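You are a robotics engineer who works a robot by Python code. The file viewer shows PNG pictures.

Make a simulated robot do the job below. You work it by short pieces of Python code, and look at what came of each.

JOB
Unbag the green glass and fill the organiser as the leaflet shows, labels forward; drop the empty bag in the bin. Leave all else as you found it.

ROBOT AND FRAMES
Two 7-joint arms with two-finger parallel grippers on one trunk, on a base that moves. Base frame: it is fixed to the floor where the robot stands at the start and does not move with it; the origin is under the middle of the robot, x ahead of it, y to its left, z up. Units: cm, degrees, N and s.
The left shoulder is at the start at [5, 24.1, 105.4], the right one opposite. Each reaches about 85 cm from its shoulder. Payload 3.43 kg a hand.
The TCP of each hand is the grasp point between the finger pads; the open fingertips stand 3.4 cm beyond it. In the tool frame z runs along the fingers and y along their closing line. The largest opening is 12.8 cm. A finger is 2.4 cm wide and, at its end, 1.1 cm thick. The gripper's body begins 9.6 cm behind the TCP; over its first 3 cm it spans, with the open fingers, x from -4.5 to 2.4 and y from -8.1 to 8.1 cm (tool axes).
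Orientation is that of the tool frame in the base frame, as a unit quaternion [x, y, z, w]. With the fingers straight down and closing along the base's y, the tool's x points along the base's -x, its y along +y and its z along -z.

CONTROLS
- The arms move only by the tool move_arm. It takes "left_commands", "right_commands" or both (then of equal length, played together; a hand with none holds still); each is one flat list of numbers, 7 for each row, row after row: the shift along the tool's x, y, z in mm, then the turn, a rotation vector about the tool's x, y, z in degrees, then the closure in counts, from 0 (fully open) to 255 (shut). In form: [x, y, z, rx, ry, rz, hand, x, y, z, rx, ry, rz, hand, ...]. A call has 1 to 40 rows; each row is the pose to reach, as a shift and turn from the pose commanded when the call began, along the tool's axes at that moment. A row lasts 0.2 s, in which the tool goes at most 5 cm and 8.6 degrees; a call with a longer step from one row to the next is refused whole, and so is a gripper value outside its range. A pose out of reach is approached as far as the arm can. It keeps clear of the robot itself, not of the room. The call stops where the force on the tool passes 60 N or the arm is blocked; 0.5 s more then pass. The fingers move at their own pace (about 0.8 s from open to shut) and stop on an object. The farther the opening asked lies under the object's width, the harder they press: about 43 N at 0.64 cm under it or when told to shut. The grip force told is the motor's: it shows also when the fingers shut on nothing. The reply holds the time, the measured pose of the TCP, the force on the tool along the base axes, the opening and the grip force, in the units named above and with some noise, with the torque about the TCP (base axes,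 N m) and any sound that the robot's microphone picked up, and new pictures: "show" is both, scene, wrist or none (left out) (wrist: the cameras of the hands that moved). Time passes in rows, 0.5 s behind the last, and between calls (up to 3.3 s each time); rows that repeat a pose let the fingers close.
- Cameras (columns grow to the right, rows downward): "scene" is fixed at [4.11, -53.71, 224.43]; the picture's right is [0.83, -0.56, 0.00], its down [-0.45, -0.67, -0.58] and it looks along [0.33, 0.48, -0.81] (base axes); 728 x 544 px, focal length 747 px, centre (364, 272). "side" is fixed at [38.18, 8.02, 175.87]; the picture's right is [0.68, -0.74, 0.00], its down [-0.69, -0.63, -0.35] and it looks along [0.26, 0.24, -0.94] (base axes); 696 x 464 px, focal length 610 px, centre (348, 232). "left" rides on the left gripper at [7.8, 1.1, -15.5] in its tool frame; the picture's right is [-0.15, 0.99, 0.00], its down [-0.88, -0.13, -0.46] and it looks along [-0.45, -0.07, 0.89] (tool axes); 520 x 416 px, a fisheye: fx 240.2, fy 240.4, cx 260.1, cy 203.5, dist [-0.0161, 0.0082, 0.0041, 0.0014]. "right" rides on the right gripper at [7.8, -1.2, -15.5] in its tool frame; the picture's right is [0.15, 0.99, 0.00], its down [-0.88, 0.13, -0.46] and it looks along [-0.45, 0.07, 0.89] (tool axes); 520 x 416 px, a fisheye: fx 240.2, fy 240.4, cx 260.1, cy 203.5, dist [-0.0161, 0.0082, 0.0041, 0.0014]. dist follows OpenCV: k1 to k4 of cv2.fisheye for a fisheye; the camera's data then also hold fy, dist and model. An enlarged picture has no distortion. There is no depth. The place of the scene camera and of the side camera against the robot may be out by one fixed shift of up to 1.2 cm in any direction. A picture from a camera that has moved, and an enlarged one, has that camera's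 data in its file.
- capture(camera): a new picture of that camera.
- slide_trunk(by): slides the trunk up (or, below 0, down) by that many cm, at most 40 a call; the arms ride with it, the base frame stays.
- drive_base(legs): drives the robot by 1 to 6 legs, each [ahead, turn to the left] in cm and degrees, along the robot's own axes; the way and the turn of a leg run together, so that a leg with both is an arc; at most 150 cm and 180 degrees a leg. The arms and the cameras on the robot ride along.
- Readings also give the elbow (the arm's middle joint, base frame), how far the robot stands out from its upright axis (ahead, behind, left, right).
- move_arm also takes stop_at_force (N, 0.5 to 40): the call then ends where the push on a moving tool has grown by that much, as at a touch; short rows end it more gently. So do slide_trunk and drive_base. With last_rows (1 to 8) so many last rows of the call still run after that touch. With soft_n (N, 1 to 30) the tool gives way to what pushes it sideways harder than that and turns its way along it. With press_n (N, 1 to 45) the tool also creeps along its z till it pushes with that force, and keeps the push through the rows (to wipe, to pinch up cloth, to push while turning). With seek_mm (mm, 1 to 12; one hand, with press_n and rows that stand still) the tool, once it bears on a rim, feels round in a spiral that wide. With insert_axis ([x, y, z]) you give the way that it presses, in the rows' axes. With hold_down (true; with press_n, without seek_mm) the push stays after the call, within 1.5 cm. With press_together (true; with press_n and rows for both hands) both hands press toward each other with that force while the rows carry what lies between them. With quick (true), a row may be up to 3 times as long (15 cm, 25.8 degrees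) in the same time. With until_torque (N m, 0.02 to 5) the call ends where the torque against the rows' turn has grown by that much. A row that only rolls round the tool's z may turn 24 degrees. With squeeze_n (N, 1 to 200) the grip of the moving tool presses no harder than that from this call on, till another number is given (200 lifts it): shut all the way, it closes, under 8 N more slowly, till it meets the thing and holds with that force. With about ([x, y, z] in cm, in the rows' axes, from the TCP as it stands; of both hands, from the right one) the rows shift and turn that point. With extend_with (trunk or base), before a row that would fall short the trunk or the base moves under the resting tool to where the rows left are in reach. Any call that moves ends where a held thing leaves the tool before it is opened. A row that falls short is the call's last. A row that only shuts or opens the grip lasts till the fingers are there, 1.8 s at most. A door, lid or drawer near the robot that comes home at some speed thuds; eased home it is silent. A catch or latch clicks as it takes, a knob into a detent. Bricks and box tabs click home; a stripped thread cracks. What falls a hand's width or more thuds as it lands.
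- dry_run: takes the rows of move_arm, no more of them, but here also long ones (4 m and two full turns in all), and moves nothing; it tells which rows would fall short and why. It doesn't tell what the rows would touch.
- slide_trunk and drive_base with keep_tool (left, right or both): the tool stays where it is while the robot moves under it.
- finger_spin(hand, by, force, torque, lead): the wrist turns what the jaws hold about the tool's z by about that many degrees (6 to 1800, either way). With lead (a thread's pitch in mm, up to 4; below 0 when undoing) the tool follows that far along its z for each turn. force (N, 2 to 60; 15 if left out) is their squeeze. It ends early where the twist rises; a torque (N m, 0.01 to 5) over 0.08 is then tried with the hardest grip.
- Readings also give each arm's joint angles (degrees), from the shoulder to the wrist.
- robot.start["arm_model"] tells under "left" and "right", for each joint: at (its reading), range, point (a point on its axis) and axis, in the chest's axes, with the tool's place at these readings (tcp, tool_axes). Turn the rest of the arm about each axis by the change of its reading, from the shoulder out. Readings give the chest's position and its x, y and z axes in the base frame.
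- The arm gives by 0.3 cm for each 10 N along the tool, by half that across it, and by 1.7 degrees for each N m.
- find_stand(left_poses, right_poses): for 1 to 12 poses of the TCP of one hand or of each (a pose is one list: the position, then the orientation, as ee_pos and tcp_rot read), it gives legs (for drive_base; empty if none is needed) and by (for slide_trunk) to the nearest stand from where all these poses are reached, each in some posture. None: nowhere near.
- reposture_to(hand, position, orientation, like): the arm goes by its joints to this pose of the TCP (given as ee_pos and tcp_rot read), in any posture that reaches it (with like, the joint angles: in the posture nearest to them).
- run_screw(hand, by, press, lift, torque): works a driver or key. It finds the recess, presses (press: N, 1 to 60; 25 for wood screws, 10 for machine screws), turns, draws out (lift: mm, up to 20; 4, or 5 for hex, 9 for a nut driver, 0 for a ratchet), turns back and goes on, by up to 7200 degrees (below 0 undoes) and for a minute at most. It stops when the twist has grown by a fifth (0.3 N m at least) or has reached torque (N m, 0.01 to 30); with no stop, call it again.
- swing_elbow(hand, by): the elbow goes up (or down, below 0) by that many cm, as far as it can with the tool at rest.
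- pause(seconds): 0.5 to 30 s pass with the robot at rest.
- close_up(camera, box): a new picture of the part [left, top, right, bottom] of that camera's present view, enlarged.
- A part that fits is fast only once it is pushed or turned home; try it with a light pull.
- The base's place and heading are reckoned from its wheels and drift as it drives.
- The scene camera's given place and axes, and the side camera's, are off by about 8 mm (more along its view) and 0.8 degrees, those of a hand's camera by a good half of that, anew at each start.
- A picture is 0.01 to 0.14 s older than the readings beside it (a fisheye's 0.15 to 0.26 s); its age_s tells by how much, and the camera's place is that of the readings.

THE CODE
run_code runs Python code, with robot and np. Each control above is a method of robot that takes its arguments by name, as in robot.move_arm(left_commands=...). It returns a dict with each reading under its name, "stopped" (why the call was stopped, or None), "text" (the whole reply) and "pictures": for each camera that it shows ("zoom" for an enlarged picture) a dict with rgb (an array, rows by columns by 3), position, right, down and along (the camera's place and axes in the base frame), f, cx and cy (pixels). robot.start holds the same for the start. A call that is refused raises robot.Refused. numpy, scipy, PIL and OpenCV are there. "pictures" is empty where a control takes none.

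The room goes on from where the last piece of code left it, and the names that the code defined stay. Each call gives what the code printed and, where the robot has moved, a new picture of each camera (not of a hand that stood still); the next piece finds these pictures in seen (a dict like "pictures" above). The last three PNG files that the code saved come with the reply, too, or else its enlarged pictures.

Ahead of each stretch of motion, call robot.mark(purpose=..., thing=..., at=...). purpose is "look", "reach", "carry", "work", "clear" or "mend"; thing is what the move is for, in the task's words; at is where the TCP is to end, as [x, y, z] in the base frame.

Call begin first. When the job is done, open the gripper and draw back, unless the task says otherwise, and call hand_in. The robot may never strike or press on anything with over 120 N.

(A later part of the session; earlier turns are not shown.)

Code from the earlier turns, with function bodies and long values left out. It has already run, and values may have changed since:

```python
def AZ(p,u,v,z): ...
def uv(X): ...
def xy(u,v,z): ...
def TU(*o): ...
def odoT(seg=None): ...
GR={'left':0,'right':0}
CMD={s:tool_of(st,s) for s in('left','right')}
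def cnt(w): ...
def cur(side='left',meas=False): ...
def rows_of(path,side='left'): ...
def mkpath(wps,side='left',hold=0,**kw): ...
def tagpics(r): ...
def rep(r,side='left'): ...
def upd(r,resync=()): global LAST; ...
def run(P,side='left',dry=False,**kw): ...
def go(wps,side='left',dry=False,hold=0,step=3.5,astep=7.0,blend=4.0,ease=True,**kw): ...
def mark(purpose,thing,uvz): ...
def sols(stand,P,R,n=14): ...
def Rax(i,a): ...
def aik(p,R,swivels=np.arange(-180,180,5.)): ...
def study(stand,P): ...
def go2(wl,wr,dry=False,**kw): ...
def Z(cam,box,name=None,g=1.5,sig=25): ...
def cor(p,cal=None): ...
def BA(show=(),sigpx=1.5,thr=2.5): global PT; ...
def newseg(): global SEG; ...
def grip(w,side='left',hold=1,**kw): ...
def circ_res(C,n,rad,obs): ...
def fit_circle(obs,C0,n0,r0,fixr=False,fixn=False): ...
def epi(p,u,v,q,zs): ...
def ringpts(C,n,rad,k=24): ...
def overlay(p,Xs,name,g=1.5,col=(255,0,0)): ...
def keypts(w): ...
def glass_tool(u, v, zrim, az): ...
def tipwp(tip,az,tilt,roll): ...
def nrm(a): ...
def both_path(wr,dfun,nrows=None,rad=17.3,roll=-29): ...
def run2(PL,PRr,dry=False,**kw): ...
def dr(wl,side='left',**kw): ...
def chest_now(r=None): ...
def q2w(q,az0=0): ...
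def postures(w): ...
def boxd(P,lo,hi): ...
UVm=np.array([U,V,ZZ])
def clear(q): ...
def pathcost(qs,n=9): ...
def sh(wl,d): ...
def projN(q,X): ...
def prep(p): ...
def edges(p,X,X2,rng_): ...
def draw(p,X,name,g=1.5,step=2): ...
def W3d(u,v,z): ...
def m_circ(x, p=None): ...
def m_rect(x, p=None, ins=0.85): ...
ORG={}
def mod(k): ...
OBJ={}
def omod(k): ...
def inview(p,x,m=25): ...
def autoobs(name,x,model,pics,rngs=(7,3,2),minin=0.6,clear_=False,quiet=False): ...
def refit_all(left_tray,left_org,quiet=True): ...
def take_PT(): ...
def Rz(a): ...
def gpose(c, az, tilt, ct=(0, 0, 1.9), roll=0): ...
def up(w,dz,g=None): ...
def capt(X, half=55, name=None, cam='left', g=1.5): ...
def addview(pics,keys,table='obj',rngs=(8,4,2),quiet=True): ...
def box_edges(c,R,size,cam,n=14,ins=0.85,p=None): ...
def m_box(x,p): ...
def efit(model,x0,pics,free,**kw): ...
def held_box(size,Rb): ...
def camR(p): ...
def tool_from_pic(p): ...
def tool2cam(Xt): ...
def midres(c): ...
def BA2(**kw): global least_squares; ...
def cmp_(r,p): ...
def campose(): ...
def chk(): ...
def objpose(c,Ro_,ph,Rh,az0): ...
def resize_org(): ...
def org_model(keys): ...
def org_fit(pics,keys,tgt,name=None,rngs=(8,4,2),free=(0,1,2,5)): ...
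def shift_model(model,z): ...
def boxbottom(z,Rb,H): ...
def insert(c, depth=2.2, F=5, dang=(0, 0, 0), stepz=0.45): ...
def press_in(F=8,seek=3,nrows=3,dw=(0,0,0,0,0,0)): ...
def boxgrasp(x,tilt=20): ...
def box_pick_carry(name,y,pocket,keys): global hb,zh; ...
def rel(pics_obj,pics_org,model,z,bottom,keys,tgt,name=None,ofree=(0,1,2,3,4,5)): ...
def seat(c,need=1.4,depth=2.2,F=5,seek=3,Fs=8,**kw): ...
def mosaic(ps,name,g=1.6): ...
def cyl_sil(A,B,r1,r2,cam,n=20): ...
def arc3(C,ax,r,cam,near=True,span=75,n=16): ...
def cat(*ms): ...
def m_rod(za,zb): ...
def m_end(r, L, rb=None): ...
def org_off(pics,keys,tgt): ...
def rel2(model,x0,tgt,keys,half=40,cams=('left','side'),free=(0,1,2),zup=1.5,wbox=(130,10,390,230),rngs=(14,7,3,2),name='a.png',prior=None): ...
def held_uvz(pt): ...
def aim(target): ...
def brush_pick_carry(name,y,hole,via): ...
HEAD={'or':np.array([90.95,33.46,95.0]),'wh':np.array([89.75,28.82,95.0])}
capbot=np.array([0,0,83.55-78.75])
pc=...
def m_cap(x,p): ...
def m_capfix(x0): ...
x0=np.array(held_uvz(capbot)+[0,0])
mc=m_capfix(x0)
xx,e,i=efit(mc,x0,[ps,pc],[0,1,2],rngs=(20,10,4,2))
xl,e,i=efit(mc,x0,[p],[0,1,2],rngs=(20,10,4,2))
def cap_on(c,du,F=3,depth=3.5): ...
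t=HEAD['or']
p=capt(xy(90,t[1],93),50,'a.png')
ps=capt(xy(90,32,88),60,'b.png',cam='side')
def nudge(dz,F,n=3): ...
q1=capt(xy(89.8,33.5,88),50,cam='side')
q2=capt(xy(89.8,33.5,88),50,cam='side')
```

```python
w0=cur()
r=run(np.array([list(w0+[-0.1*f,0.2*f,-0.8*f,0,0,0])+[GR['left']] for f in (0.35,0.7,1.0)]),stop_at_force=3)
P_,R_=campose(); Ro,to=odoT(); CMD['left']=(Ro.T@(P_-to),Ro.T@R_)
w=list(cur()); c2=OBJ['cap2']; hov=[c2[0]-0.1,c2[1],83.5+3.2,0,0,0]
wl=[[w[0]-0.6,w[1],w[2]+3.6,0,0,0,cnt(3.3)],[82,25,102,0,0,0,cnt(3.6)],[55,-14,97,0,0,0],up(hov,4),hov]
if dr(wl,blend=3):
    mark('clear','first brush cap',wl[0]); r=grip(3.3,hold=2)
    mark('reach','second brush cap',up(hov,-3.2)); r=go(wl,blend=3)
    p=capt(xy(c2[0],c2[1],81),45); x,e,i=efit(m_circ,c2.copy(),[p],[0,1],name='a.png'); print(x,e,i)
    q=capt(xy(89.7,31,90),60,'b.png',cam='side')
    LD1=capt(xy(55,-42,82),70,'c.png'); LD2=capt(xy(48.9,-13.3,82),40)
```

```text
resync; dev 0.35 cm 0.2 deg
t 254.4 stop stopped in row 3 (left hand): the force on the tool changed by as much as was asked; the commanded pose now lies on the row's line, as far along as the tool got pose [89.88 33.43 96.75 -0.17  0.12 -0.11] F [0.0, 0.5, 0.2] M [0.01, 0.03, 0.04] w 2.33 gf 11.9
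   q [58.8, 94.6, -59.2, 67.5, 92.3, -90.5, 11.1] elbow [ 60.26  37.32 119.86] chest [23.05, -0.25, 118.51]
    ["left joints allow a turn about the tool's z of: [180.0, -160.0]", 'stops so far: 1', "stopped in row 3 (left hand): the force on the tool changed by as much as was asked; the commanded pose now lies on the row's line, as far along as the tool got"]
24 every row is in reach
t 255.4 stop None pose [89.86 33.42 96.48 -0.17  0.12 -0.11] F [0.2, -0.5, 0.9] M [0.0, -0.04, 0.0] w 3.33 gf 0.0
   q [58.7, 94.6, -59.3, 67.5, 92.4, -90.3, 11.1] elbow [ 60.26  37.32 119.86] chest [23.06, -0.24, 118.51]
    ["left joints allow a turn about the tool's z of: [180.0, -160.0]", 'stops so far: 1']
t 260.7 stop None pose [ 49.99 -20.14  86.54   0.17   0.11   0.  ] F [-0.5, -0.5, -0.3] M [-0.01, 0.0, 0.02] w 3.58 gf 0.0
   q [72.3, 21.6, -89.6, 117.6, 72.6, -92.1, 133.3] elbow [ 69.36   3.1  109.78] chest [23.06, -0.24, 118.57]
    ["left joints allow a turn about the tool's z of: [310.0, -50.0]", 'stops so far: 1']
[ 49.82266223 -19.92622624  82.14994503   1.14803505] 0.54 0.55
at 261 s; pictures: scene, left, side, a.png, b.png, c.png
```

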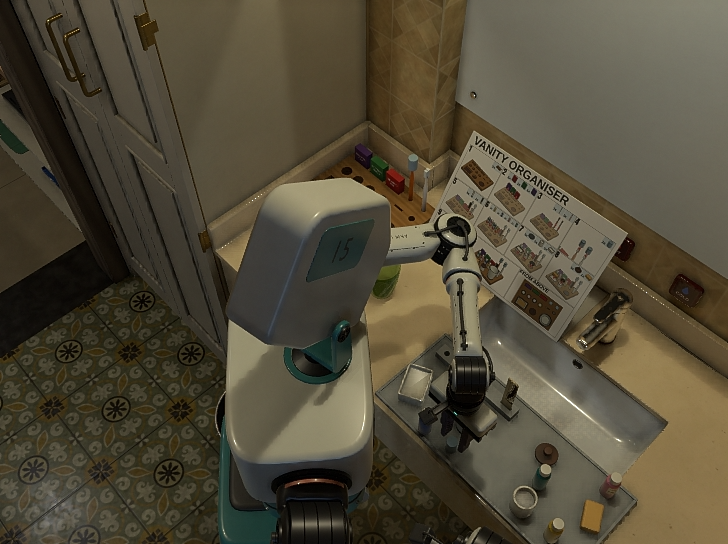

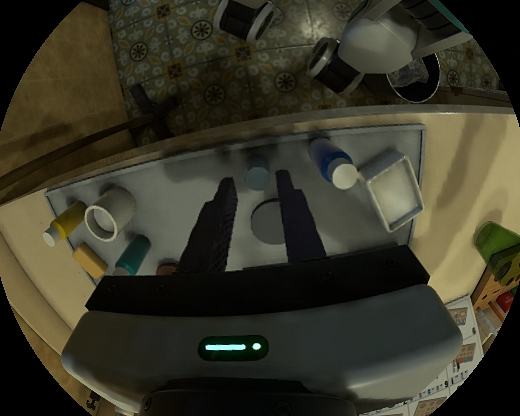

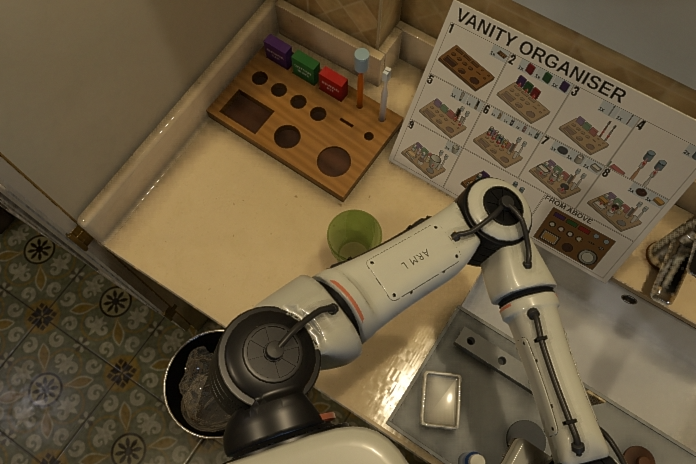

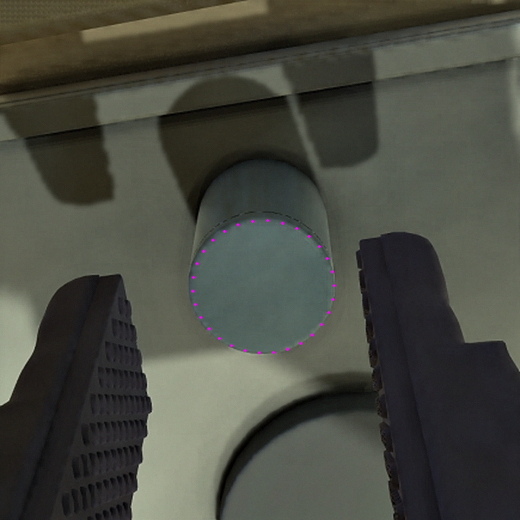

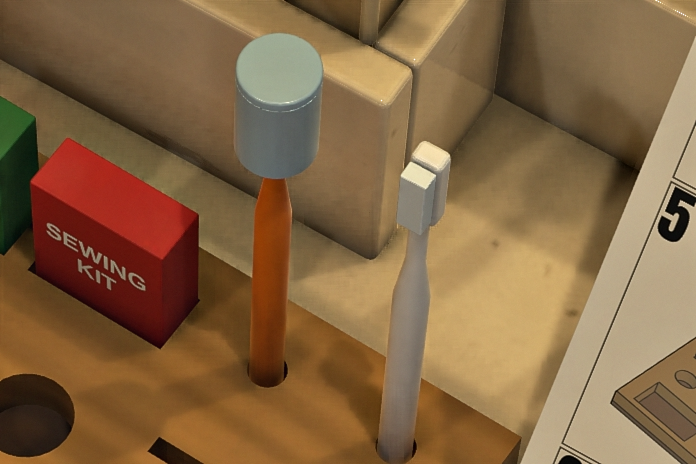

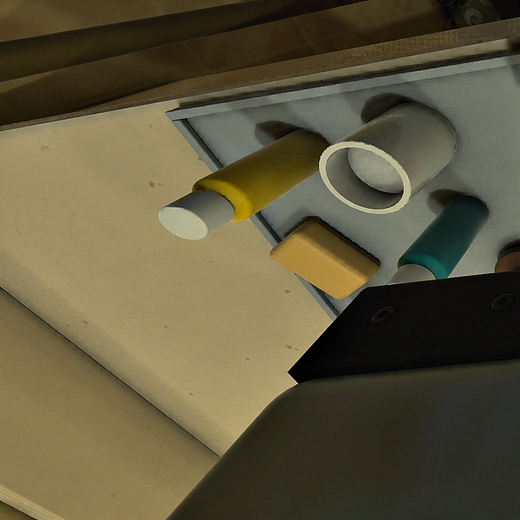

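```python
print('orange cap top',uv(AZ(q,279,70,95.3)).round(2))
g=aim([x[0]+0.08,x[1],83.55,0,0,0])
r=go([g+[cnt(3.5)]],step=2.2); r=grip(0,squeeze_n=15)
t=HEAD['wh']; hov=gpose((t[0],t[1]-0.18,t[2]+0.7),0,0,ct=capbot); g=list(cur())
wl=[up(g,11),[58,-10,100,0,0,0],[82,21,104,0,0,0],up(hov,2.2),hov]
if dr(wl,blend=3):
    mark('carry','second brush cap',up(hov,-3.7)); r=go(wl,blend=3)
    p=capt(xy(t[0],t[1],96),40); ps=capt(xy(t[0],t[1],96),30,cam='side'); pc=capt(xy(t[0],t[1],96),24,cam='scene')
    x0=np.array(held_uvz(capbot)+[0,0]); print(x0)
    xx,e,i=efit(mc,x0+[.15,.2,.15,0,0],[ps,pc],[0,1,2],rngs=(20,10,4,2)); print(xx,e,i)
    xl,e,i=efit(mc,x0,[p],[0,1,2],rngs=(20,10,4,2)); print(xl,e,i)
    draw(ps,mc(xx,ps)[0],'b.png',step=1); draw(pc,mc(xx,pc)[0],'c.png',step=1); draw(p,mc(xl,p)[0],'a.png',step=1)
```

```text
orange cap top [89.79 33.61 95.3 ]
cmd-cam [-0.28  0.19  0.18  0.01  0.1  -0.08]
t 261.9 stop None pose [ 4.990e+01 -1.989e+01  8.359e+01  6.000e-02 -0.000e+00 -0.000e+00] F [-1.3, 0.2, 0.4] M [0.02, 0.02, 0.03] w 3.58 gf 0.1
   q [69.2, 21.8, -92.3, 116.5, 68.3, -89.7, 132.8] elbow [ 69.26   3.46 108.19] chest [23.06, -0.25, 118.57]
    ["left joints allow a turn about the tool's z of: [310.0, -50.0]", 'stops so far: 1']
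t 263.3 stop None pose [ 4.975e+01 -1.974e+01  8.361e+01  6.000e-02 -0.000e+00 -0.000e+00] F [-0.3, 0.8, 0.1] M [0.01, 0.03, 0.02] w 2.3 gf 12.0
   q [69.2, 21.8, -92.4, 116.6, 68.2, -89.7, 132.9] elbow [ 69.28   3.82 107.95] chest [23.06, -0.24, 118.57]
    ["left joints allow a turn about the tool's z of: [310.0, -50.0]", 'stops so far: 1']
25 every row is in reach
t 268.7 stop None pose [ 8.9700e+01  2.8570e+01  1.0034e+02  6.0000e-02 -0.0000e+00 -0.0000e+00] F [-0.1, -0.3, 0.8] M [0.01, 0.0, -0.02] w 2.3 gf 11.8
   q [73.1, 91.2, -63.0, 72.8, 87.4, -99.9, 19.1] elbow [ 61.38  36.38 118.86] chest [23.0, -0.16, 118.51]
    ["left joints allow a turn about the tool's z of: [190.0, -150.0]", 'stops so far: 1']
[89.76302267 28.62268106 95.52985128  0.          0.        ]
[89.87950309 28.85722526 95.45832724  0.          0.        ] 0.52 0.66
[89.57780211 28.69098048 96.12999684  0.          0.        ] 0.25 0.96
at 269 s; pictures: scene, left, side, b.png, c.png, a.png
```

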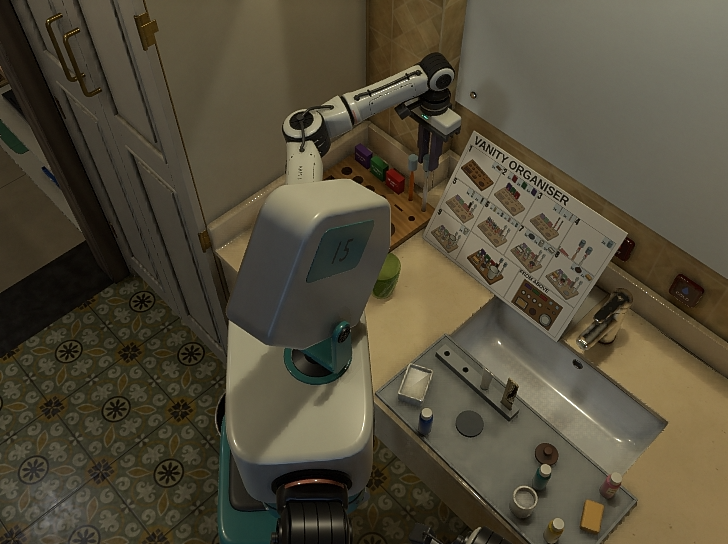

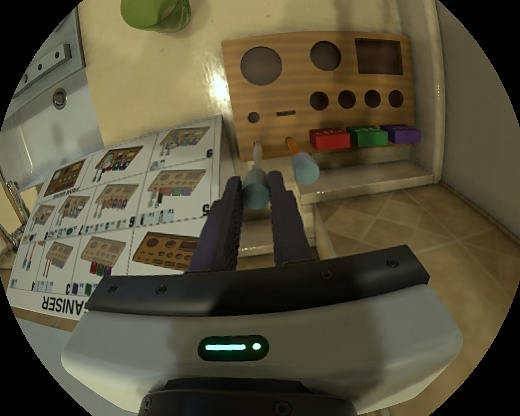

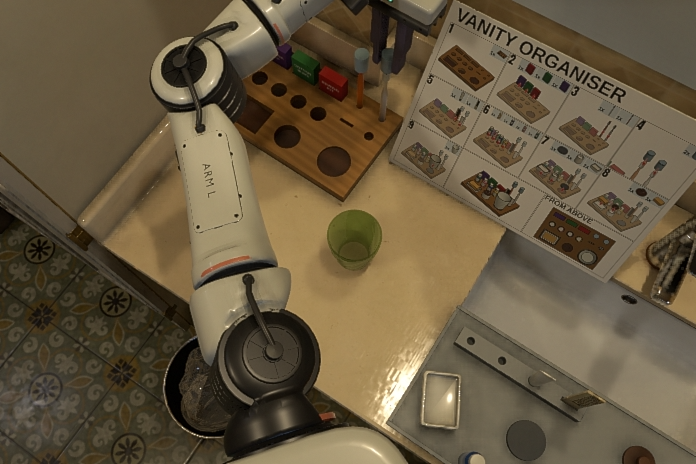

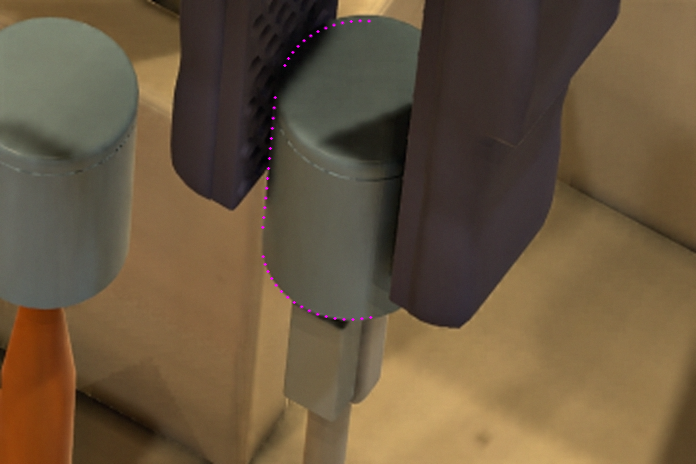

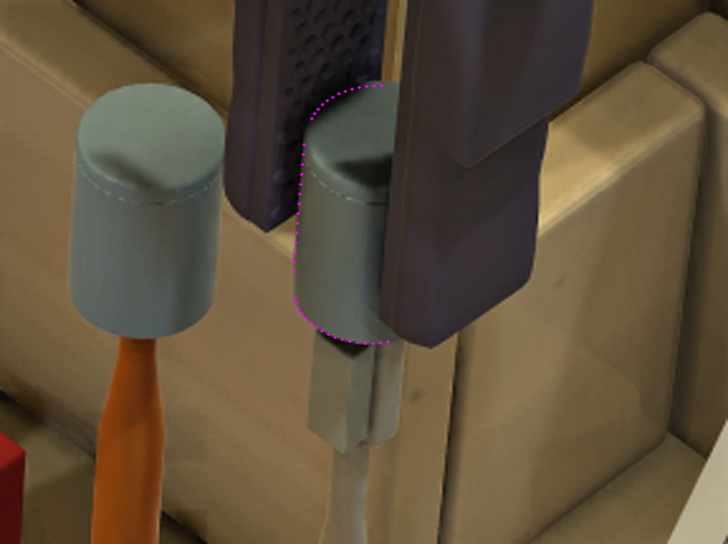

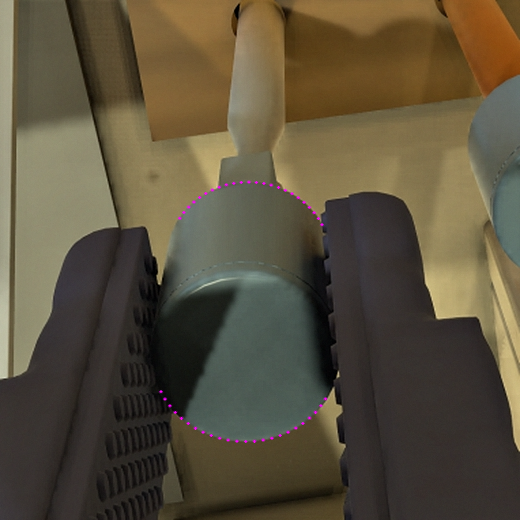

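```python
d=cap_on(np.array([-0.04,-0.04,-0.7]),0.0,F=6,depth=3.7)
ps=capt(xy(90,31,88),60,'b.png',cam='side')
```

```text
resync; dev 0.26 cm 0.2 deg
t 272.0 stop stopped in row 12 (left hand): the force on the tool changed by as much as was asked; the commanded pose now lies on the row's line, as far along as the tool got pose [89.74 28.52 96.69  0.17  0.12 -0.11] F [-0.7, 1.1, 2.1] M [0.08, 0.01, 0.04] w 2.3 gf 12.2
   q [68.9, 92.1, -66.5, 73.9, 90.0, -92.6, 19.6] elbow [ 61.1   36.74 118.82] chest [22.97, -0.18, 118.5]
    ["left joints allow a turn about the tool's z of: [190.0, -150.0]", 'heard: snap', 'stops so far: 1', "stopped in row 12 (left hand): the force on the tool changed by as much as was asked; the commanded pose now lies on the row's line, as far along as the tool got"]
over the head by 2.90
at 272 s; pictures: scene, left, side, b.png
```

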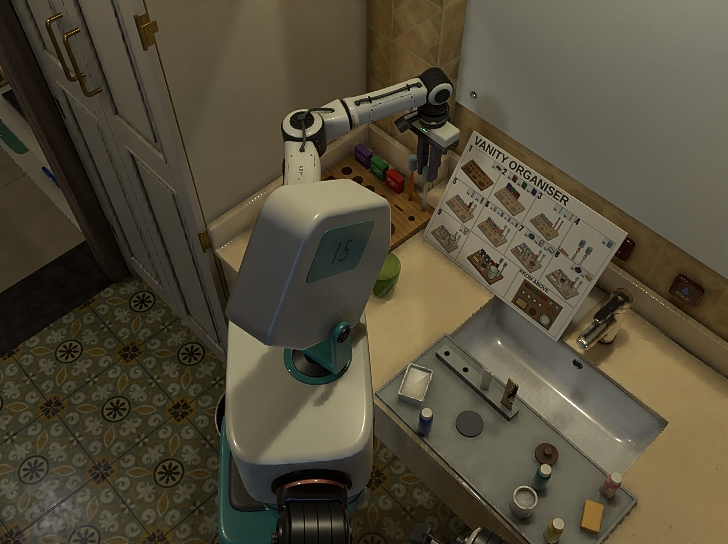

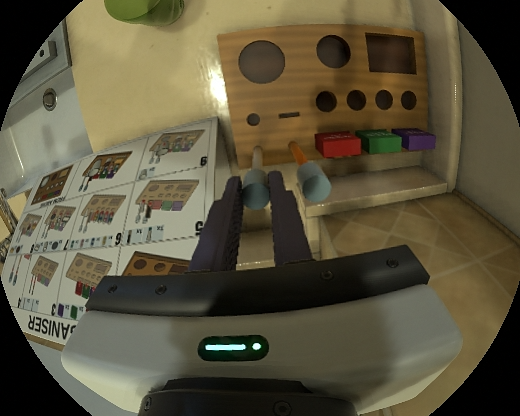

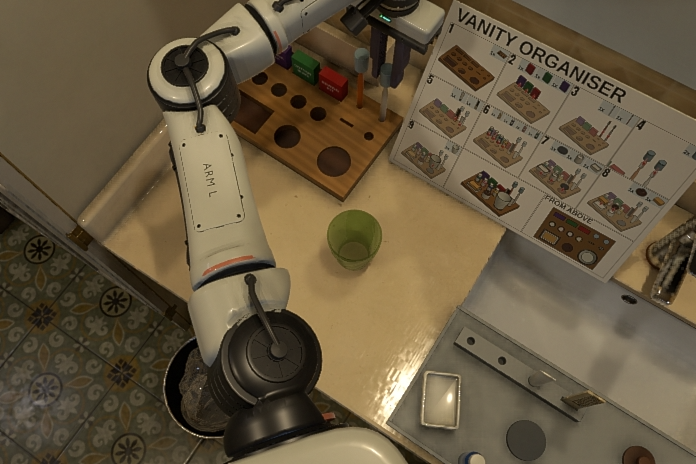

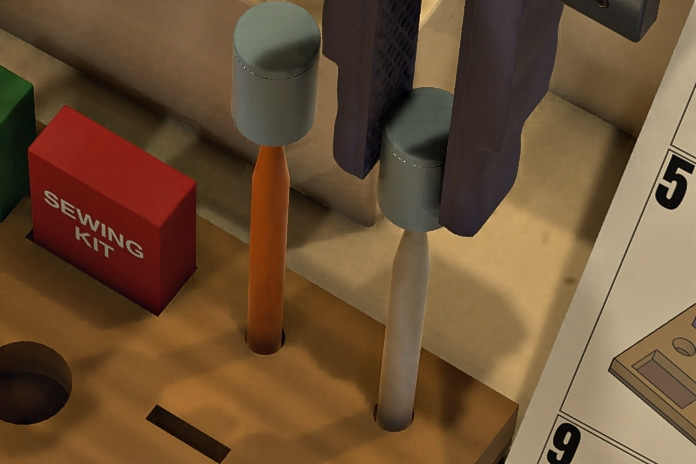

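```python
RS=capt(xy(64.6,-18.5,85),48,'a.png',cam='side'); RC=capt(xy(64.6,-18.5,85),36,'b.png',cam='scene'); RL=capt(xy(64.6,-18.5,85),30,'c.png')
```

```text
at 272 s; pictures: a.png, b.png, c.png
```

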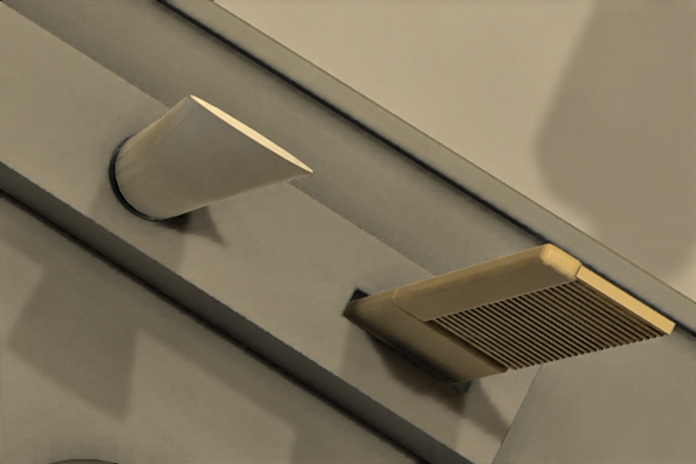

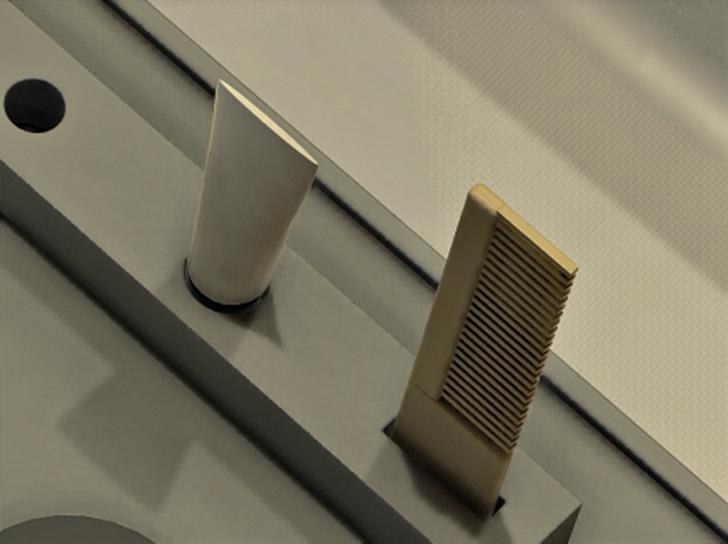

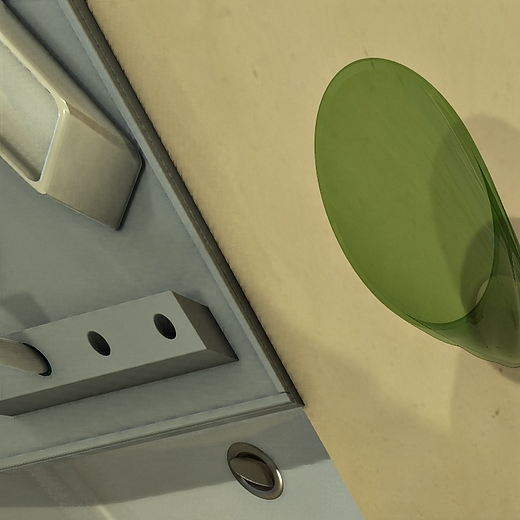

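```python
for nm,a,b in [('tubeL',(191,96),(221,81)),('tubeR',(312,172),(317,165)),('teeth near',(668,335),(571,275)),('teeth far',(675,324),(577,268)),('spine near',(540,256),(470,192)),('spine far',(548,244),(480,184)),('spine/teeth near',(575,279),(497,214)),('low L',(345,314),(390,437)),('low R',(463,387),(485,516))]:
    X,rr=TU((RS,*a),(RC,*b)); print(nm,X,rr)
st=(22.6,-3.6,-37.4,119)
print(study(st,{'pick-90':(64.7,-21.5,91.5,-90,0),'pl-90':(85.5,33.5,91.5,-90,0),'pick90':(64.7,-21.5,91.5,90,0),'pl90':(85.5,33.5,91.5,90,0),'tube':(64.6,-15.5,87.5,0,0),'tubepl':(85.5,28.7,87.5,0,0)}))
```

```text
tubeL [ 64.51 -14.19  87.38] [0.0, 0.0]
tubeR [ 64.53 -16.83  87.43] [0.02, 0.02]
teeth near [ 64.51 -22.83  91.29] [0.01, 0.01]
teeth far [ 64.71 -22.81  91.33] [0.04, 0.04]
spine near [ 64.48 -20.26  91.15] [0.02, 0.02]
spine far [ 64.75 -20.27  91.17] [0.02, 0.02]
spine/teeth near [ 64.45 -20.96  91.26] [0.01, 0.01]
low L [ 64.38 -20.28  80.42] [0.01, 0.01]
low R [ 64.34 -22.89  80.79] [0.0, 0.0]
{'pick-90': (np.float64(41.5), (60, 145, 18)), 'pl-90': (np.float64(49.2), (50, 150, 21)), 'pick90': (np.float64(41.5), (60, 135, 16)), 'pl90': (np.float64(49.2), (50, 150, 21)), 'tube': (np.float64(37.3), (55, 135, 17)), 'tubepl': (np.float64(47.8), (45, 150, 22))}
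at 272 s; pictures: none, as the robot has not moved
```

```python
w=list(cur()); hov=[64.55,-21.5,95.8,-90,0,0]
wl=[[w[0]-0.6,w[1],w[2]+3.6,0,0,0,cnt(3.2)],[83,22,102,-10,0,0,cnt(3.2)],[66,-16,101,-85,0,0,cnt(2.0)],up(hov,2),hov]
if dr(wl,blend=3):
    mark('clear','second brush cap',wl[0]); r=grip(3.2,hold=2)
    mark('reach','comb',up(hov,-4.6)); r=go(wl,blend=3)
    p=capt(xy(64.6,-20.5,88),50,'a.png'); p2=capt(xy(64.6,-15.5,85),30,'c.png')
    q=capt(xy(89.7,31,90),60,'b.png',cam='side')
```

```text
20 every row is in reach
t 273.0 stop None pose [ 8.970e+01  2.853e+01  9.661e+01  6.000e-02  1.200e-01 -1.100e-01] F [0.0, 0.0, 0.7] M [-0.01, 0.0, -0.01] w 3.24 gf 0.0
   q [68.9, 92.2, -66.6, 74.0, 90.1, -92.4, 19.6] elbow [ 61.1   36.74 118.82] chest [23.0, -0.16, 118.5]
    ["left joints allow a turn about the tool's z of: [190.0, -150.0]", 'stops so far: 1']
t 277.9 stop None pose [ 6.429e+01 -2.155e+01  9.578e+01 -9.013e+01 -9.000e-02  8.000e-02] F [0.0, -1.2, 0.3] M [-0.03, 0.0, 0.03] w 2.53 gf 0.0
   q [83.6, 31.4, -80.6, 102.4, 86.1, -97.1, 17.9] elbow [ 71.82   7.38 115.76] chest [23.0, -0.11, 118.43]
    ["left joints allow a turn about the tool's z of: [190.0, -150.0]", 'stops so far: 1']
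at 278 s; pictures: scene, left, side, a.png, c.png, b.png
```

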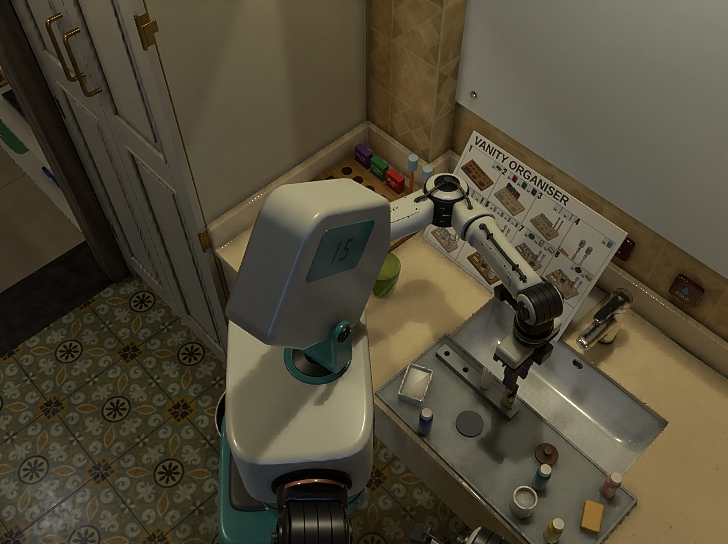

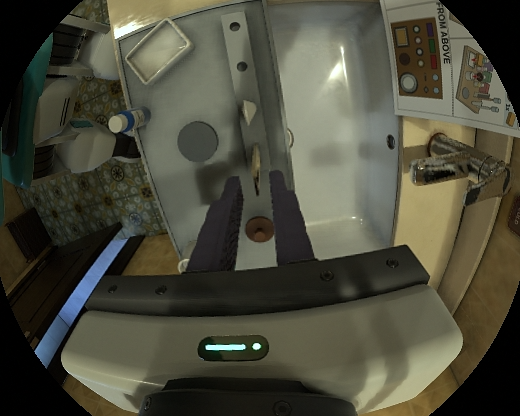

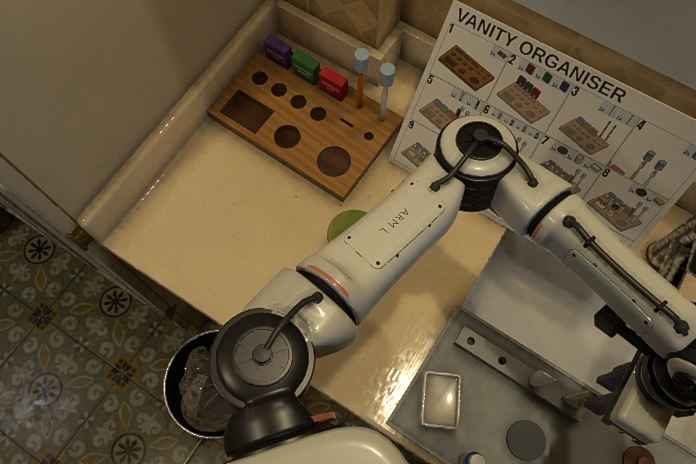

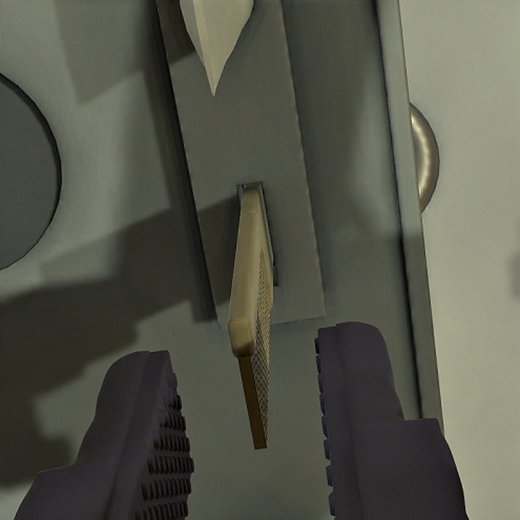

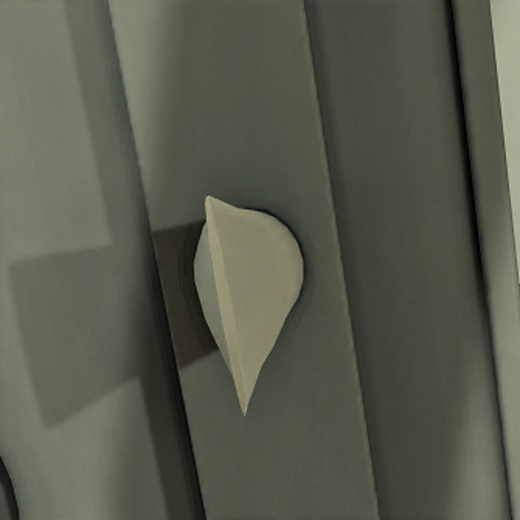

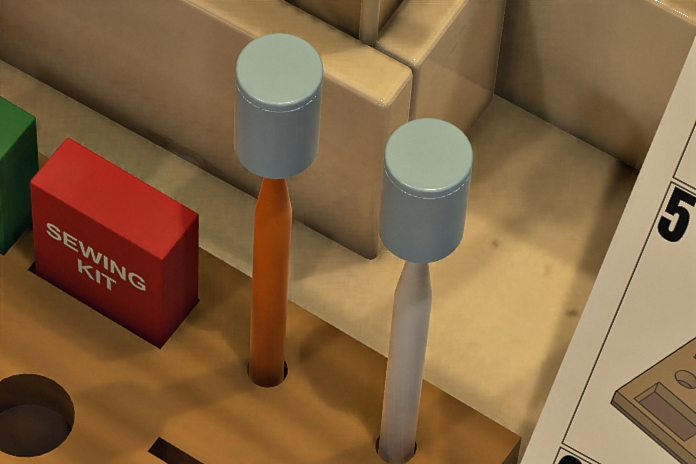

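```python
print(uv(AZ(p,240,337,91.3)).round(2),uv(AZ(p,261,448,91.3)).round(2),uv(AZ(p,250,184,80.4)).round(2),uv(AZ(p,238,185,80.4)).round(2),uv(AZ(p,262,182,80.4)).round(2),uv(AZ(p,278,284,80.4)).round(2))
print('tube',uv(AZ(p2,208,196,87.4)).round(2),uv(AZ(p2,245,416,87.4)).round(2))
chk()
LE1=capt(xy(48.9,-13.3,82.5),32,'a.png'); LE2=capt(xy(63.5,-33.6,80),30,'b.png'); LE3=capt(xy(54.6,-5.4,80),45,'c.png')
```

```text
[ 64.24 -20.64  91.3 ] [ 64.28 -22.9   91.3 ] [ 64.25 -20.29  80.4 ] [ 63.93 -20.27  80.4 ] [ 64.57 -20.28  80.4 ] [ 64.59 -23.09  80.4 ]
tube [ 64.18 -14.26  87.4 ] [ 64.19 -16.97  87.4 ]
cam-derived [ 6.433e+01 -2.154e+01  9.561e+01 -8.997e+01 -9.000e-02  2.100e-01] minus cmd [-0.22 -0.04 -0.19  0.03 -0.09  0.21]
at 278 s; pictures: a.png, b.png, c.png
```

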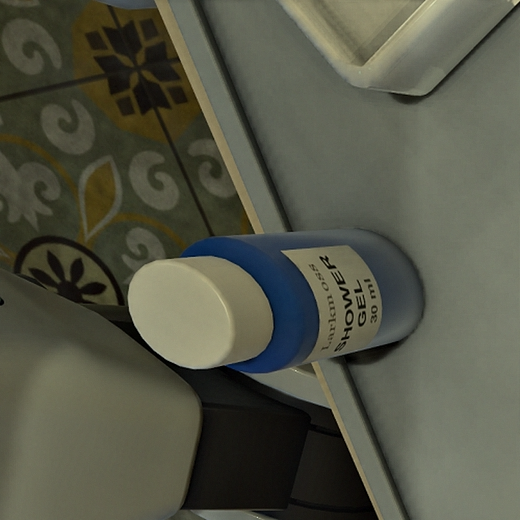

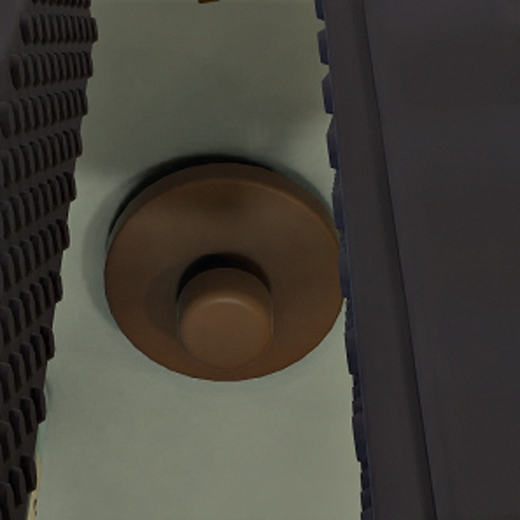

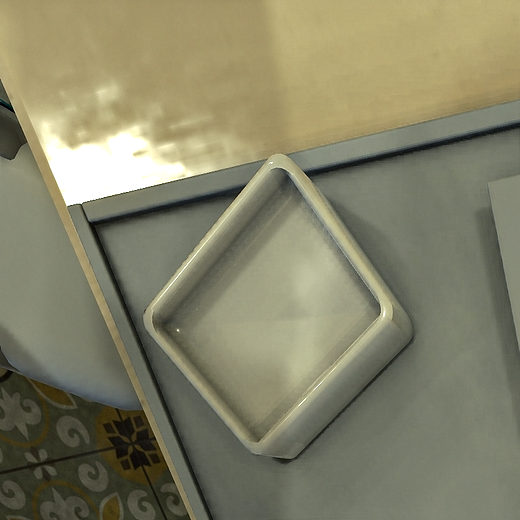

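```python
g=aim([64.26,-21.58,91.2,-90,0,0])
r=go([g+[cnt(1.9)]],step=2.4); r=grip(0,squeeze_n=30)
w=chk(); combbot=np.array([0,0,w[2]-78.75]); print(combbot)
t=ORG['comb']; hov=gpose((t[0]+0.05,t[1],t[2]+0.6),-90.2,0,ct=combbot); g=list(cur())
wl=[up(g,5.5),[73,-16,98,-90,0,0],[78,22,98,-90,0,0],up(hov,3.5),hov]
if dr(wl,blend=2.5):
    mark('carry','comb',up(hov,-2.4)); r=go(wl,blend=2.5)
    p=capt(xy(t[0],t[1],82),34,'a.png'); ps=capt(xy(t[0],t[1],82),28,'b.png',cam='side'); pc=capt(xy(t[0],t[1],82),24,'c.png',cam='scene')
```

```text
cmd-cam [ 0.22  0.04  0.19 -0.03  0.09 -0.21]
t 279.3 stop None pose [ 6.437e+01 -2.157e+01  9.118e+01 -8.997e+01  7.000e-02  9.000e-02] F [0.2, 0.0, -0.3] M [0.01, 0.01, 0.02] w 2.18 gf 0.1
   q [80.1, 31.8, -84.1, 101.8, 81.9, -92.3, 17.2] elbow [ 71.75   7.67 113.81] chest [23.04, -0.17, 118.4]
    ["left joints allow a turn about the tool's z of: [190.0, -160.0]", 'stops so far: 1']
t 280.9 stop None pose [ 64.45 -21.53  91.26 -89.88  -0.19   0.31] F [-2.6, 0.3, 0.7] M [0.02, 0.24, 0.03] w 0.33 gf 26.6
   q [80.0, 31.6, -84.1, 101.4, 82.2, -92.4, 17.0] elbow [ 71.95   7.66 114.07] chest [23.01, -0.17, 118.4]
    ["left joints allow a turn about the tool's z of: [190.0, -160.0]", 'stops so far: 1']
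cam-derived [ 64.37 -21.6   91.22 -90.01  -0.29   0.39] minus cmd [-0.12 -0.06 -0.11  0.01 -0.35  0.54]
[ 0.          0.         12.47163607]
23 every row is in reach
t 285.9 stop None pose [ 85.54  33.75  93.38 -90.04  -0.18   0.15] F [0.0, 0.4, 0.2] M [-0.01, 0.01, 0.02] w 0.33 gf 27.4
   q [78.7, 102.5, -84.3, 80.7, 93.2, -85.2, -74.2] elbow [ 56.58  39.84 119.15] chest [22.98, -0.17, 118.22]
    ["left joints allow a turn about the tool's z of: [90.0, -240.0]", 'stops so far: 1']
at 286 s; pictures: scene, left, side, a.png, b.png, c.png
```

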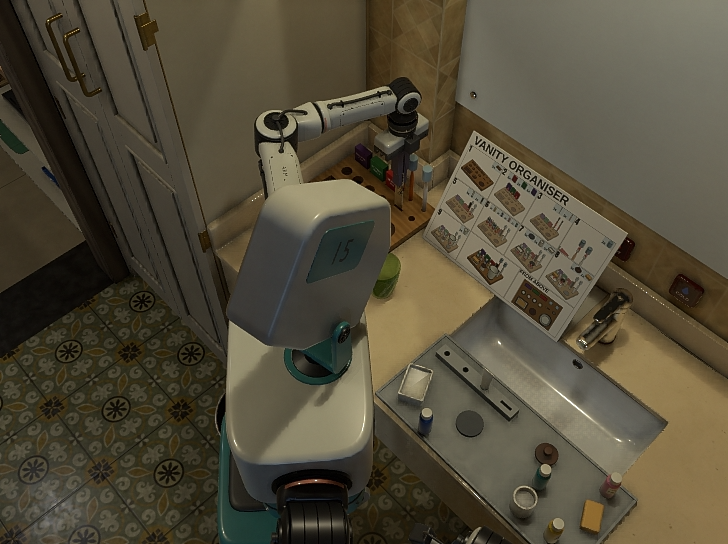

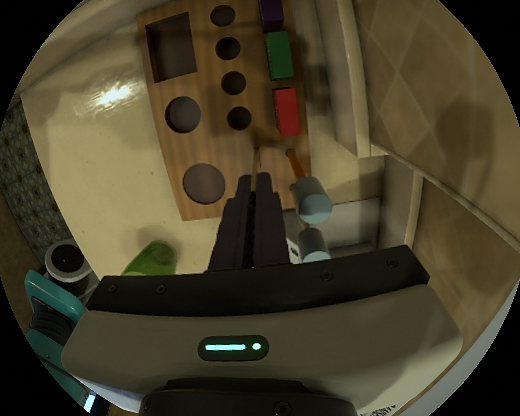

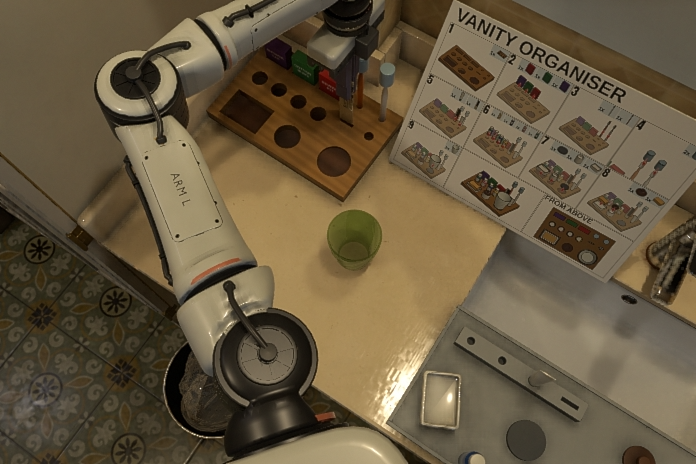

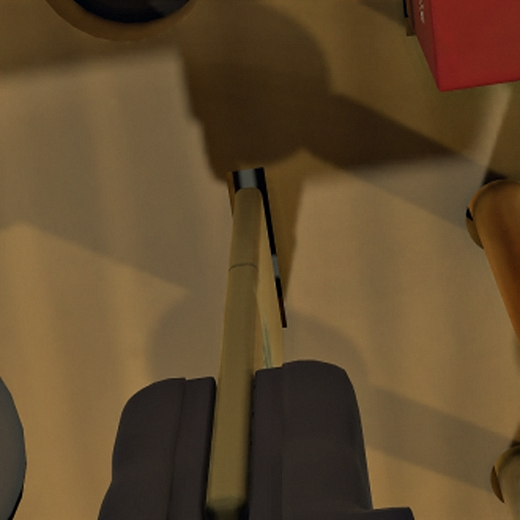

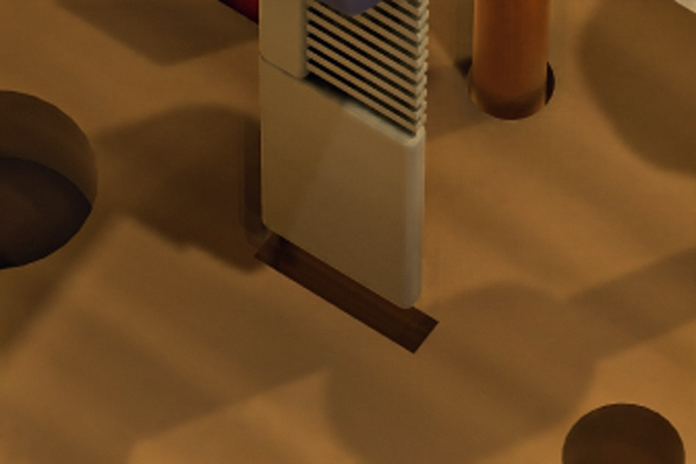

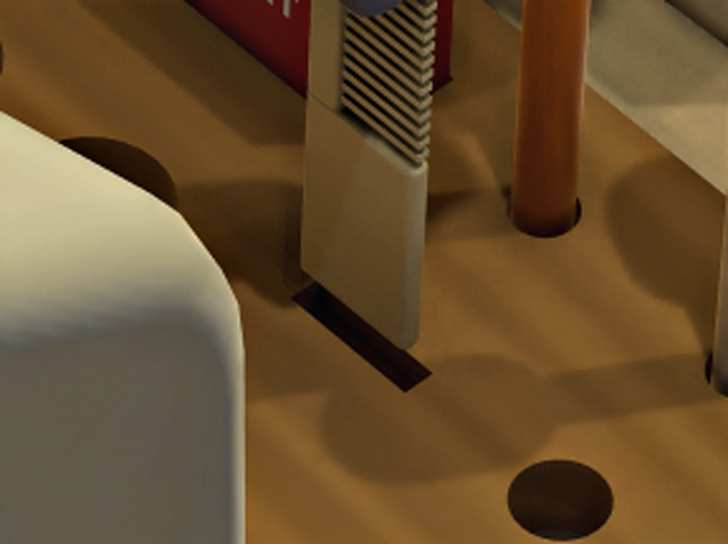

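```python
for nm,P_,pts in [('side',ps,[(254,256),(414,353),(439,322)]),('scene',pc,[(291,298),(405,392),(432,374)]),('left',p,[(228,172),(264,167),(287,327)])]:
    print(nm,'slot',[uv(AZ(P_,*a,80.4))[:2].round(2) for a in pts])
for z in (80.7,80.9,81.1):
    print(z)
    for nm,P_,pts in [('side',ps,[(262,226),(333,268),(405,309)]),('scene',pc,[(301,271),(352,311),(403,351)]),('left',p,[(237,192),(249,188),(262,191)])]:
        print('  ',nm,[uv(AZ(P_,*a,z))[:2].round(2) for a in pts])
```

```text
side slot [array([85.26, 34.93]), array([85.26, 32.14]), array([85.88, 32.13])]
scene slot [array([85.25, 34.9 ]), array([85.25, 32.11]), array([85.86, 32.09])]
left slot [array([85.19, 34.75]), array([85.79, 34.75]), array([85.77, 31.96])]
80.7
   side [array([85.59, 35.01]), array([85.6 , 33.78]), array([85.63, 32.55])]
   scene [array([85.6 , 35.03]), array([85.63, 33.82]), array([85.66, 32.61])]
   left [array([85.3 , 34.48]), array([85.51, 34.51]), array([85.71, 34.43])]
80.9
   side [array([85.5 , 34.94]), array([85.5 , 33.71]), array([85.53, 32.49])]
   scene [array([85.47, 34.92]), array([85.51, 33.7 ]), array([85.53, 32.49])]
   left [array([85.32, 34.52]), array([85.51, 34.56]), array([85.72, 34.48])]
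81.1
   side [array([85.4 , 34.87]), array([85.4 , 33.64]), array([85.44, 32.43])]
   scene [array([85.35, 34.79]), array([85.38, 33.57]), array([85.41, 32.37])]
   left [array([85.32, 34.57]), array([85.53, 34.6 ]), array([85.73, 34.53])]
at 286 s; pictures: none, as the robot has not moved
```

```python
d=seat(np.array([-0.03,-0.03,-0.65]),need=1.4,depth=2.3,F=5,seek=2,Fs=6)
ps=capt(xy(t[0],t[1],84),45,'b.png',cam='side')
```

```text
resync; dev 0.37 cm 0.3 deg
t 288.2 stop stopped in row 9 (left hand): the force on the tool changed by as much as was asked; the commanded pose now lies on the row's line, as far along as the tool got pose [ 85.45  33.5   90.87 -90.04  -0.18   0.15] F [0.4, 0.0, 1.4] M [-0.01, 0.02, 0.0] w 0.33 gf 25.8
   q [76.9, 101.9, -87.3, 80.5, 94.3, -80.6, -74.0] elbow [ 56.63  39.79 119.27] chest [22.96, -0.18, 118.22]
    ["left joints allow a turn about the tool's z of: [90.0, -240.0]", 'stops so far: 1', "stopped in row 9 (left hand): the force on the tool changed by as much as was asked; the commanded pose now lies on the row's line, as far along as the tool got"]
below the rim by 1.78
depth 1.78
at 288 s; pictures: scene, left, side, b.png
```

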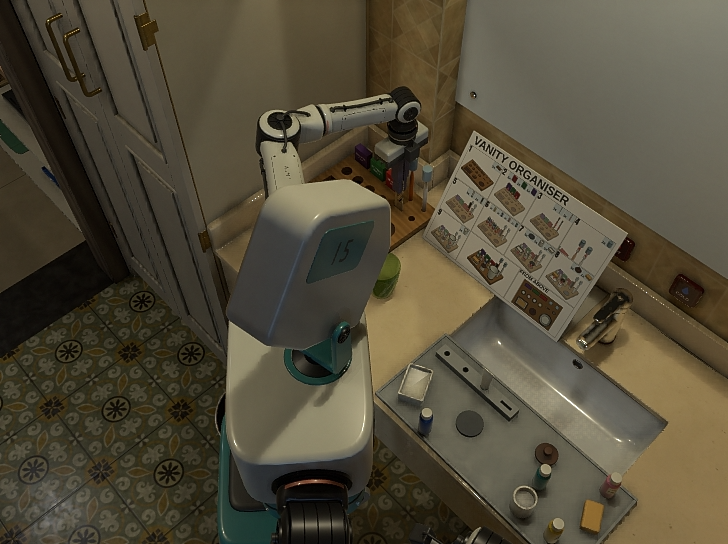

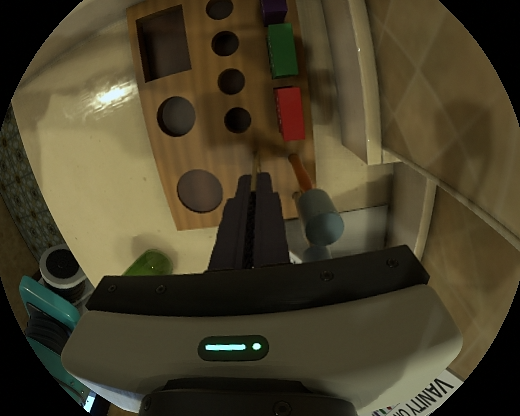

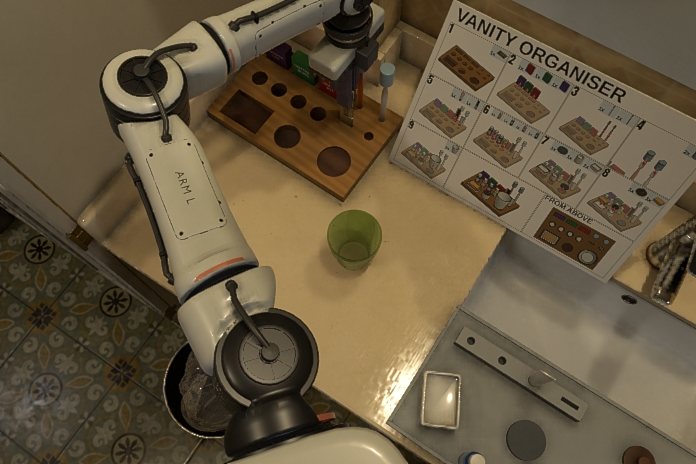

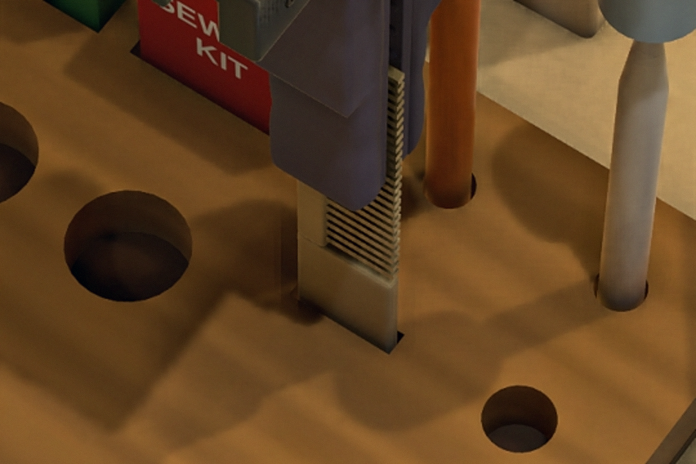

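```python
w=list(cur()); hov=[64.4,-15.56,92.2,-90,0,0]
wl=[[w[0]-0.1,w[1],w[2]+5.5,-90,0,0,cnt(1.2)],[80,25,99,-90,0,0,cnt(2.2)],[66,-11,98,-90,0,0],up(hov,2.5),hov]
if dr(wl,blend=2.5):
    mark('clear','comb',wl[0]); r=grip(1.2,hold=2)
    mark('reach','tube',up(hov,-4.4)); r=go(wl,blend=2.5)
    p=capt(xy(64.3,-15.5,86),45,'a.png')
    q=capt(xy(87,31,88),60,'b.png',cam='side'); chk()
```

```text
20 every row is in reach
t 289.2 stop None pose [ 85.54  33.41  91.05 -90.04  -0.18   0.15] F [0.3, -0.2, -0.5] M [0.0, 0.02, 0.04] w 1.22 gf 0.0
   q [76.9, 101.9, -87.3, 80.4, 94.3, -80.6, -74.2] elbow [ 56.63  39.79 119.27] chest [22.98, -0.17, 118.22]
    ["left joints allow a turn about the tool's z of: [90.0, -240.0]", 'stops so far: 1']
t 293.7 stop None pose [ 6.430e+01 -1.524e+01  9.232e+01 -9.013e+01  2.400e-01 -6.000e-02] F [0.4, 0.2, 0.4] M [0.01, 0.02, -0.01] w 2.24 gf 0.3
   q [77.4, 42.8, -80.2, 114.5, 81.9, -94.7, 18.1] elbow [ 72.22  14.01 113.54] chest [22.95, -0.22, 118.6]
    ["left joints allow a turn about the tool's z of: [190.0, -150.0]", 'stops so far: 1']
cam-derived [ 6.431e+01 -1.546e+01  9.230e+01 -9.022e+01  1.800e-01 -3.000e-02] minus cmd [-0.09  0.1   0.1  -0.22  0.18 -0.03]
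at 294 s; pictures: scene, left, side, a.png, b.png
```

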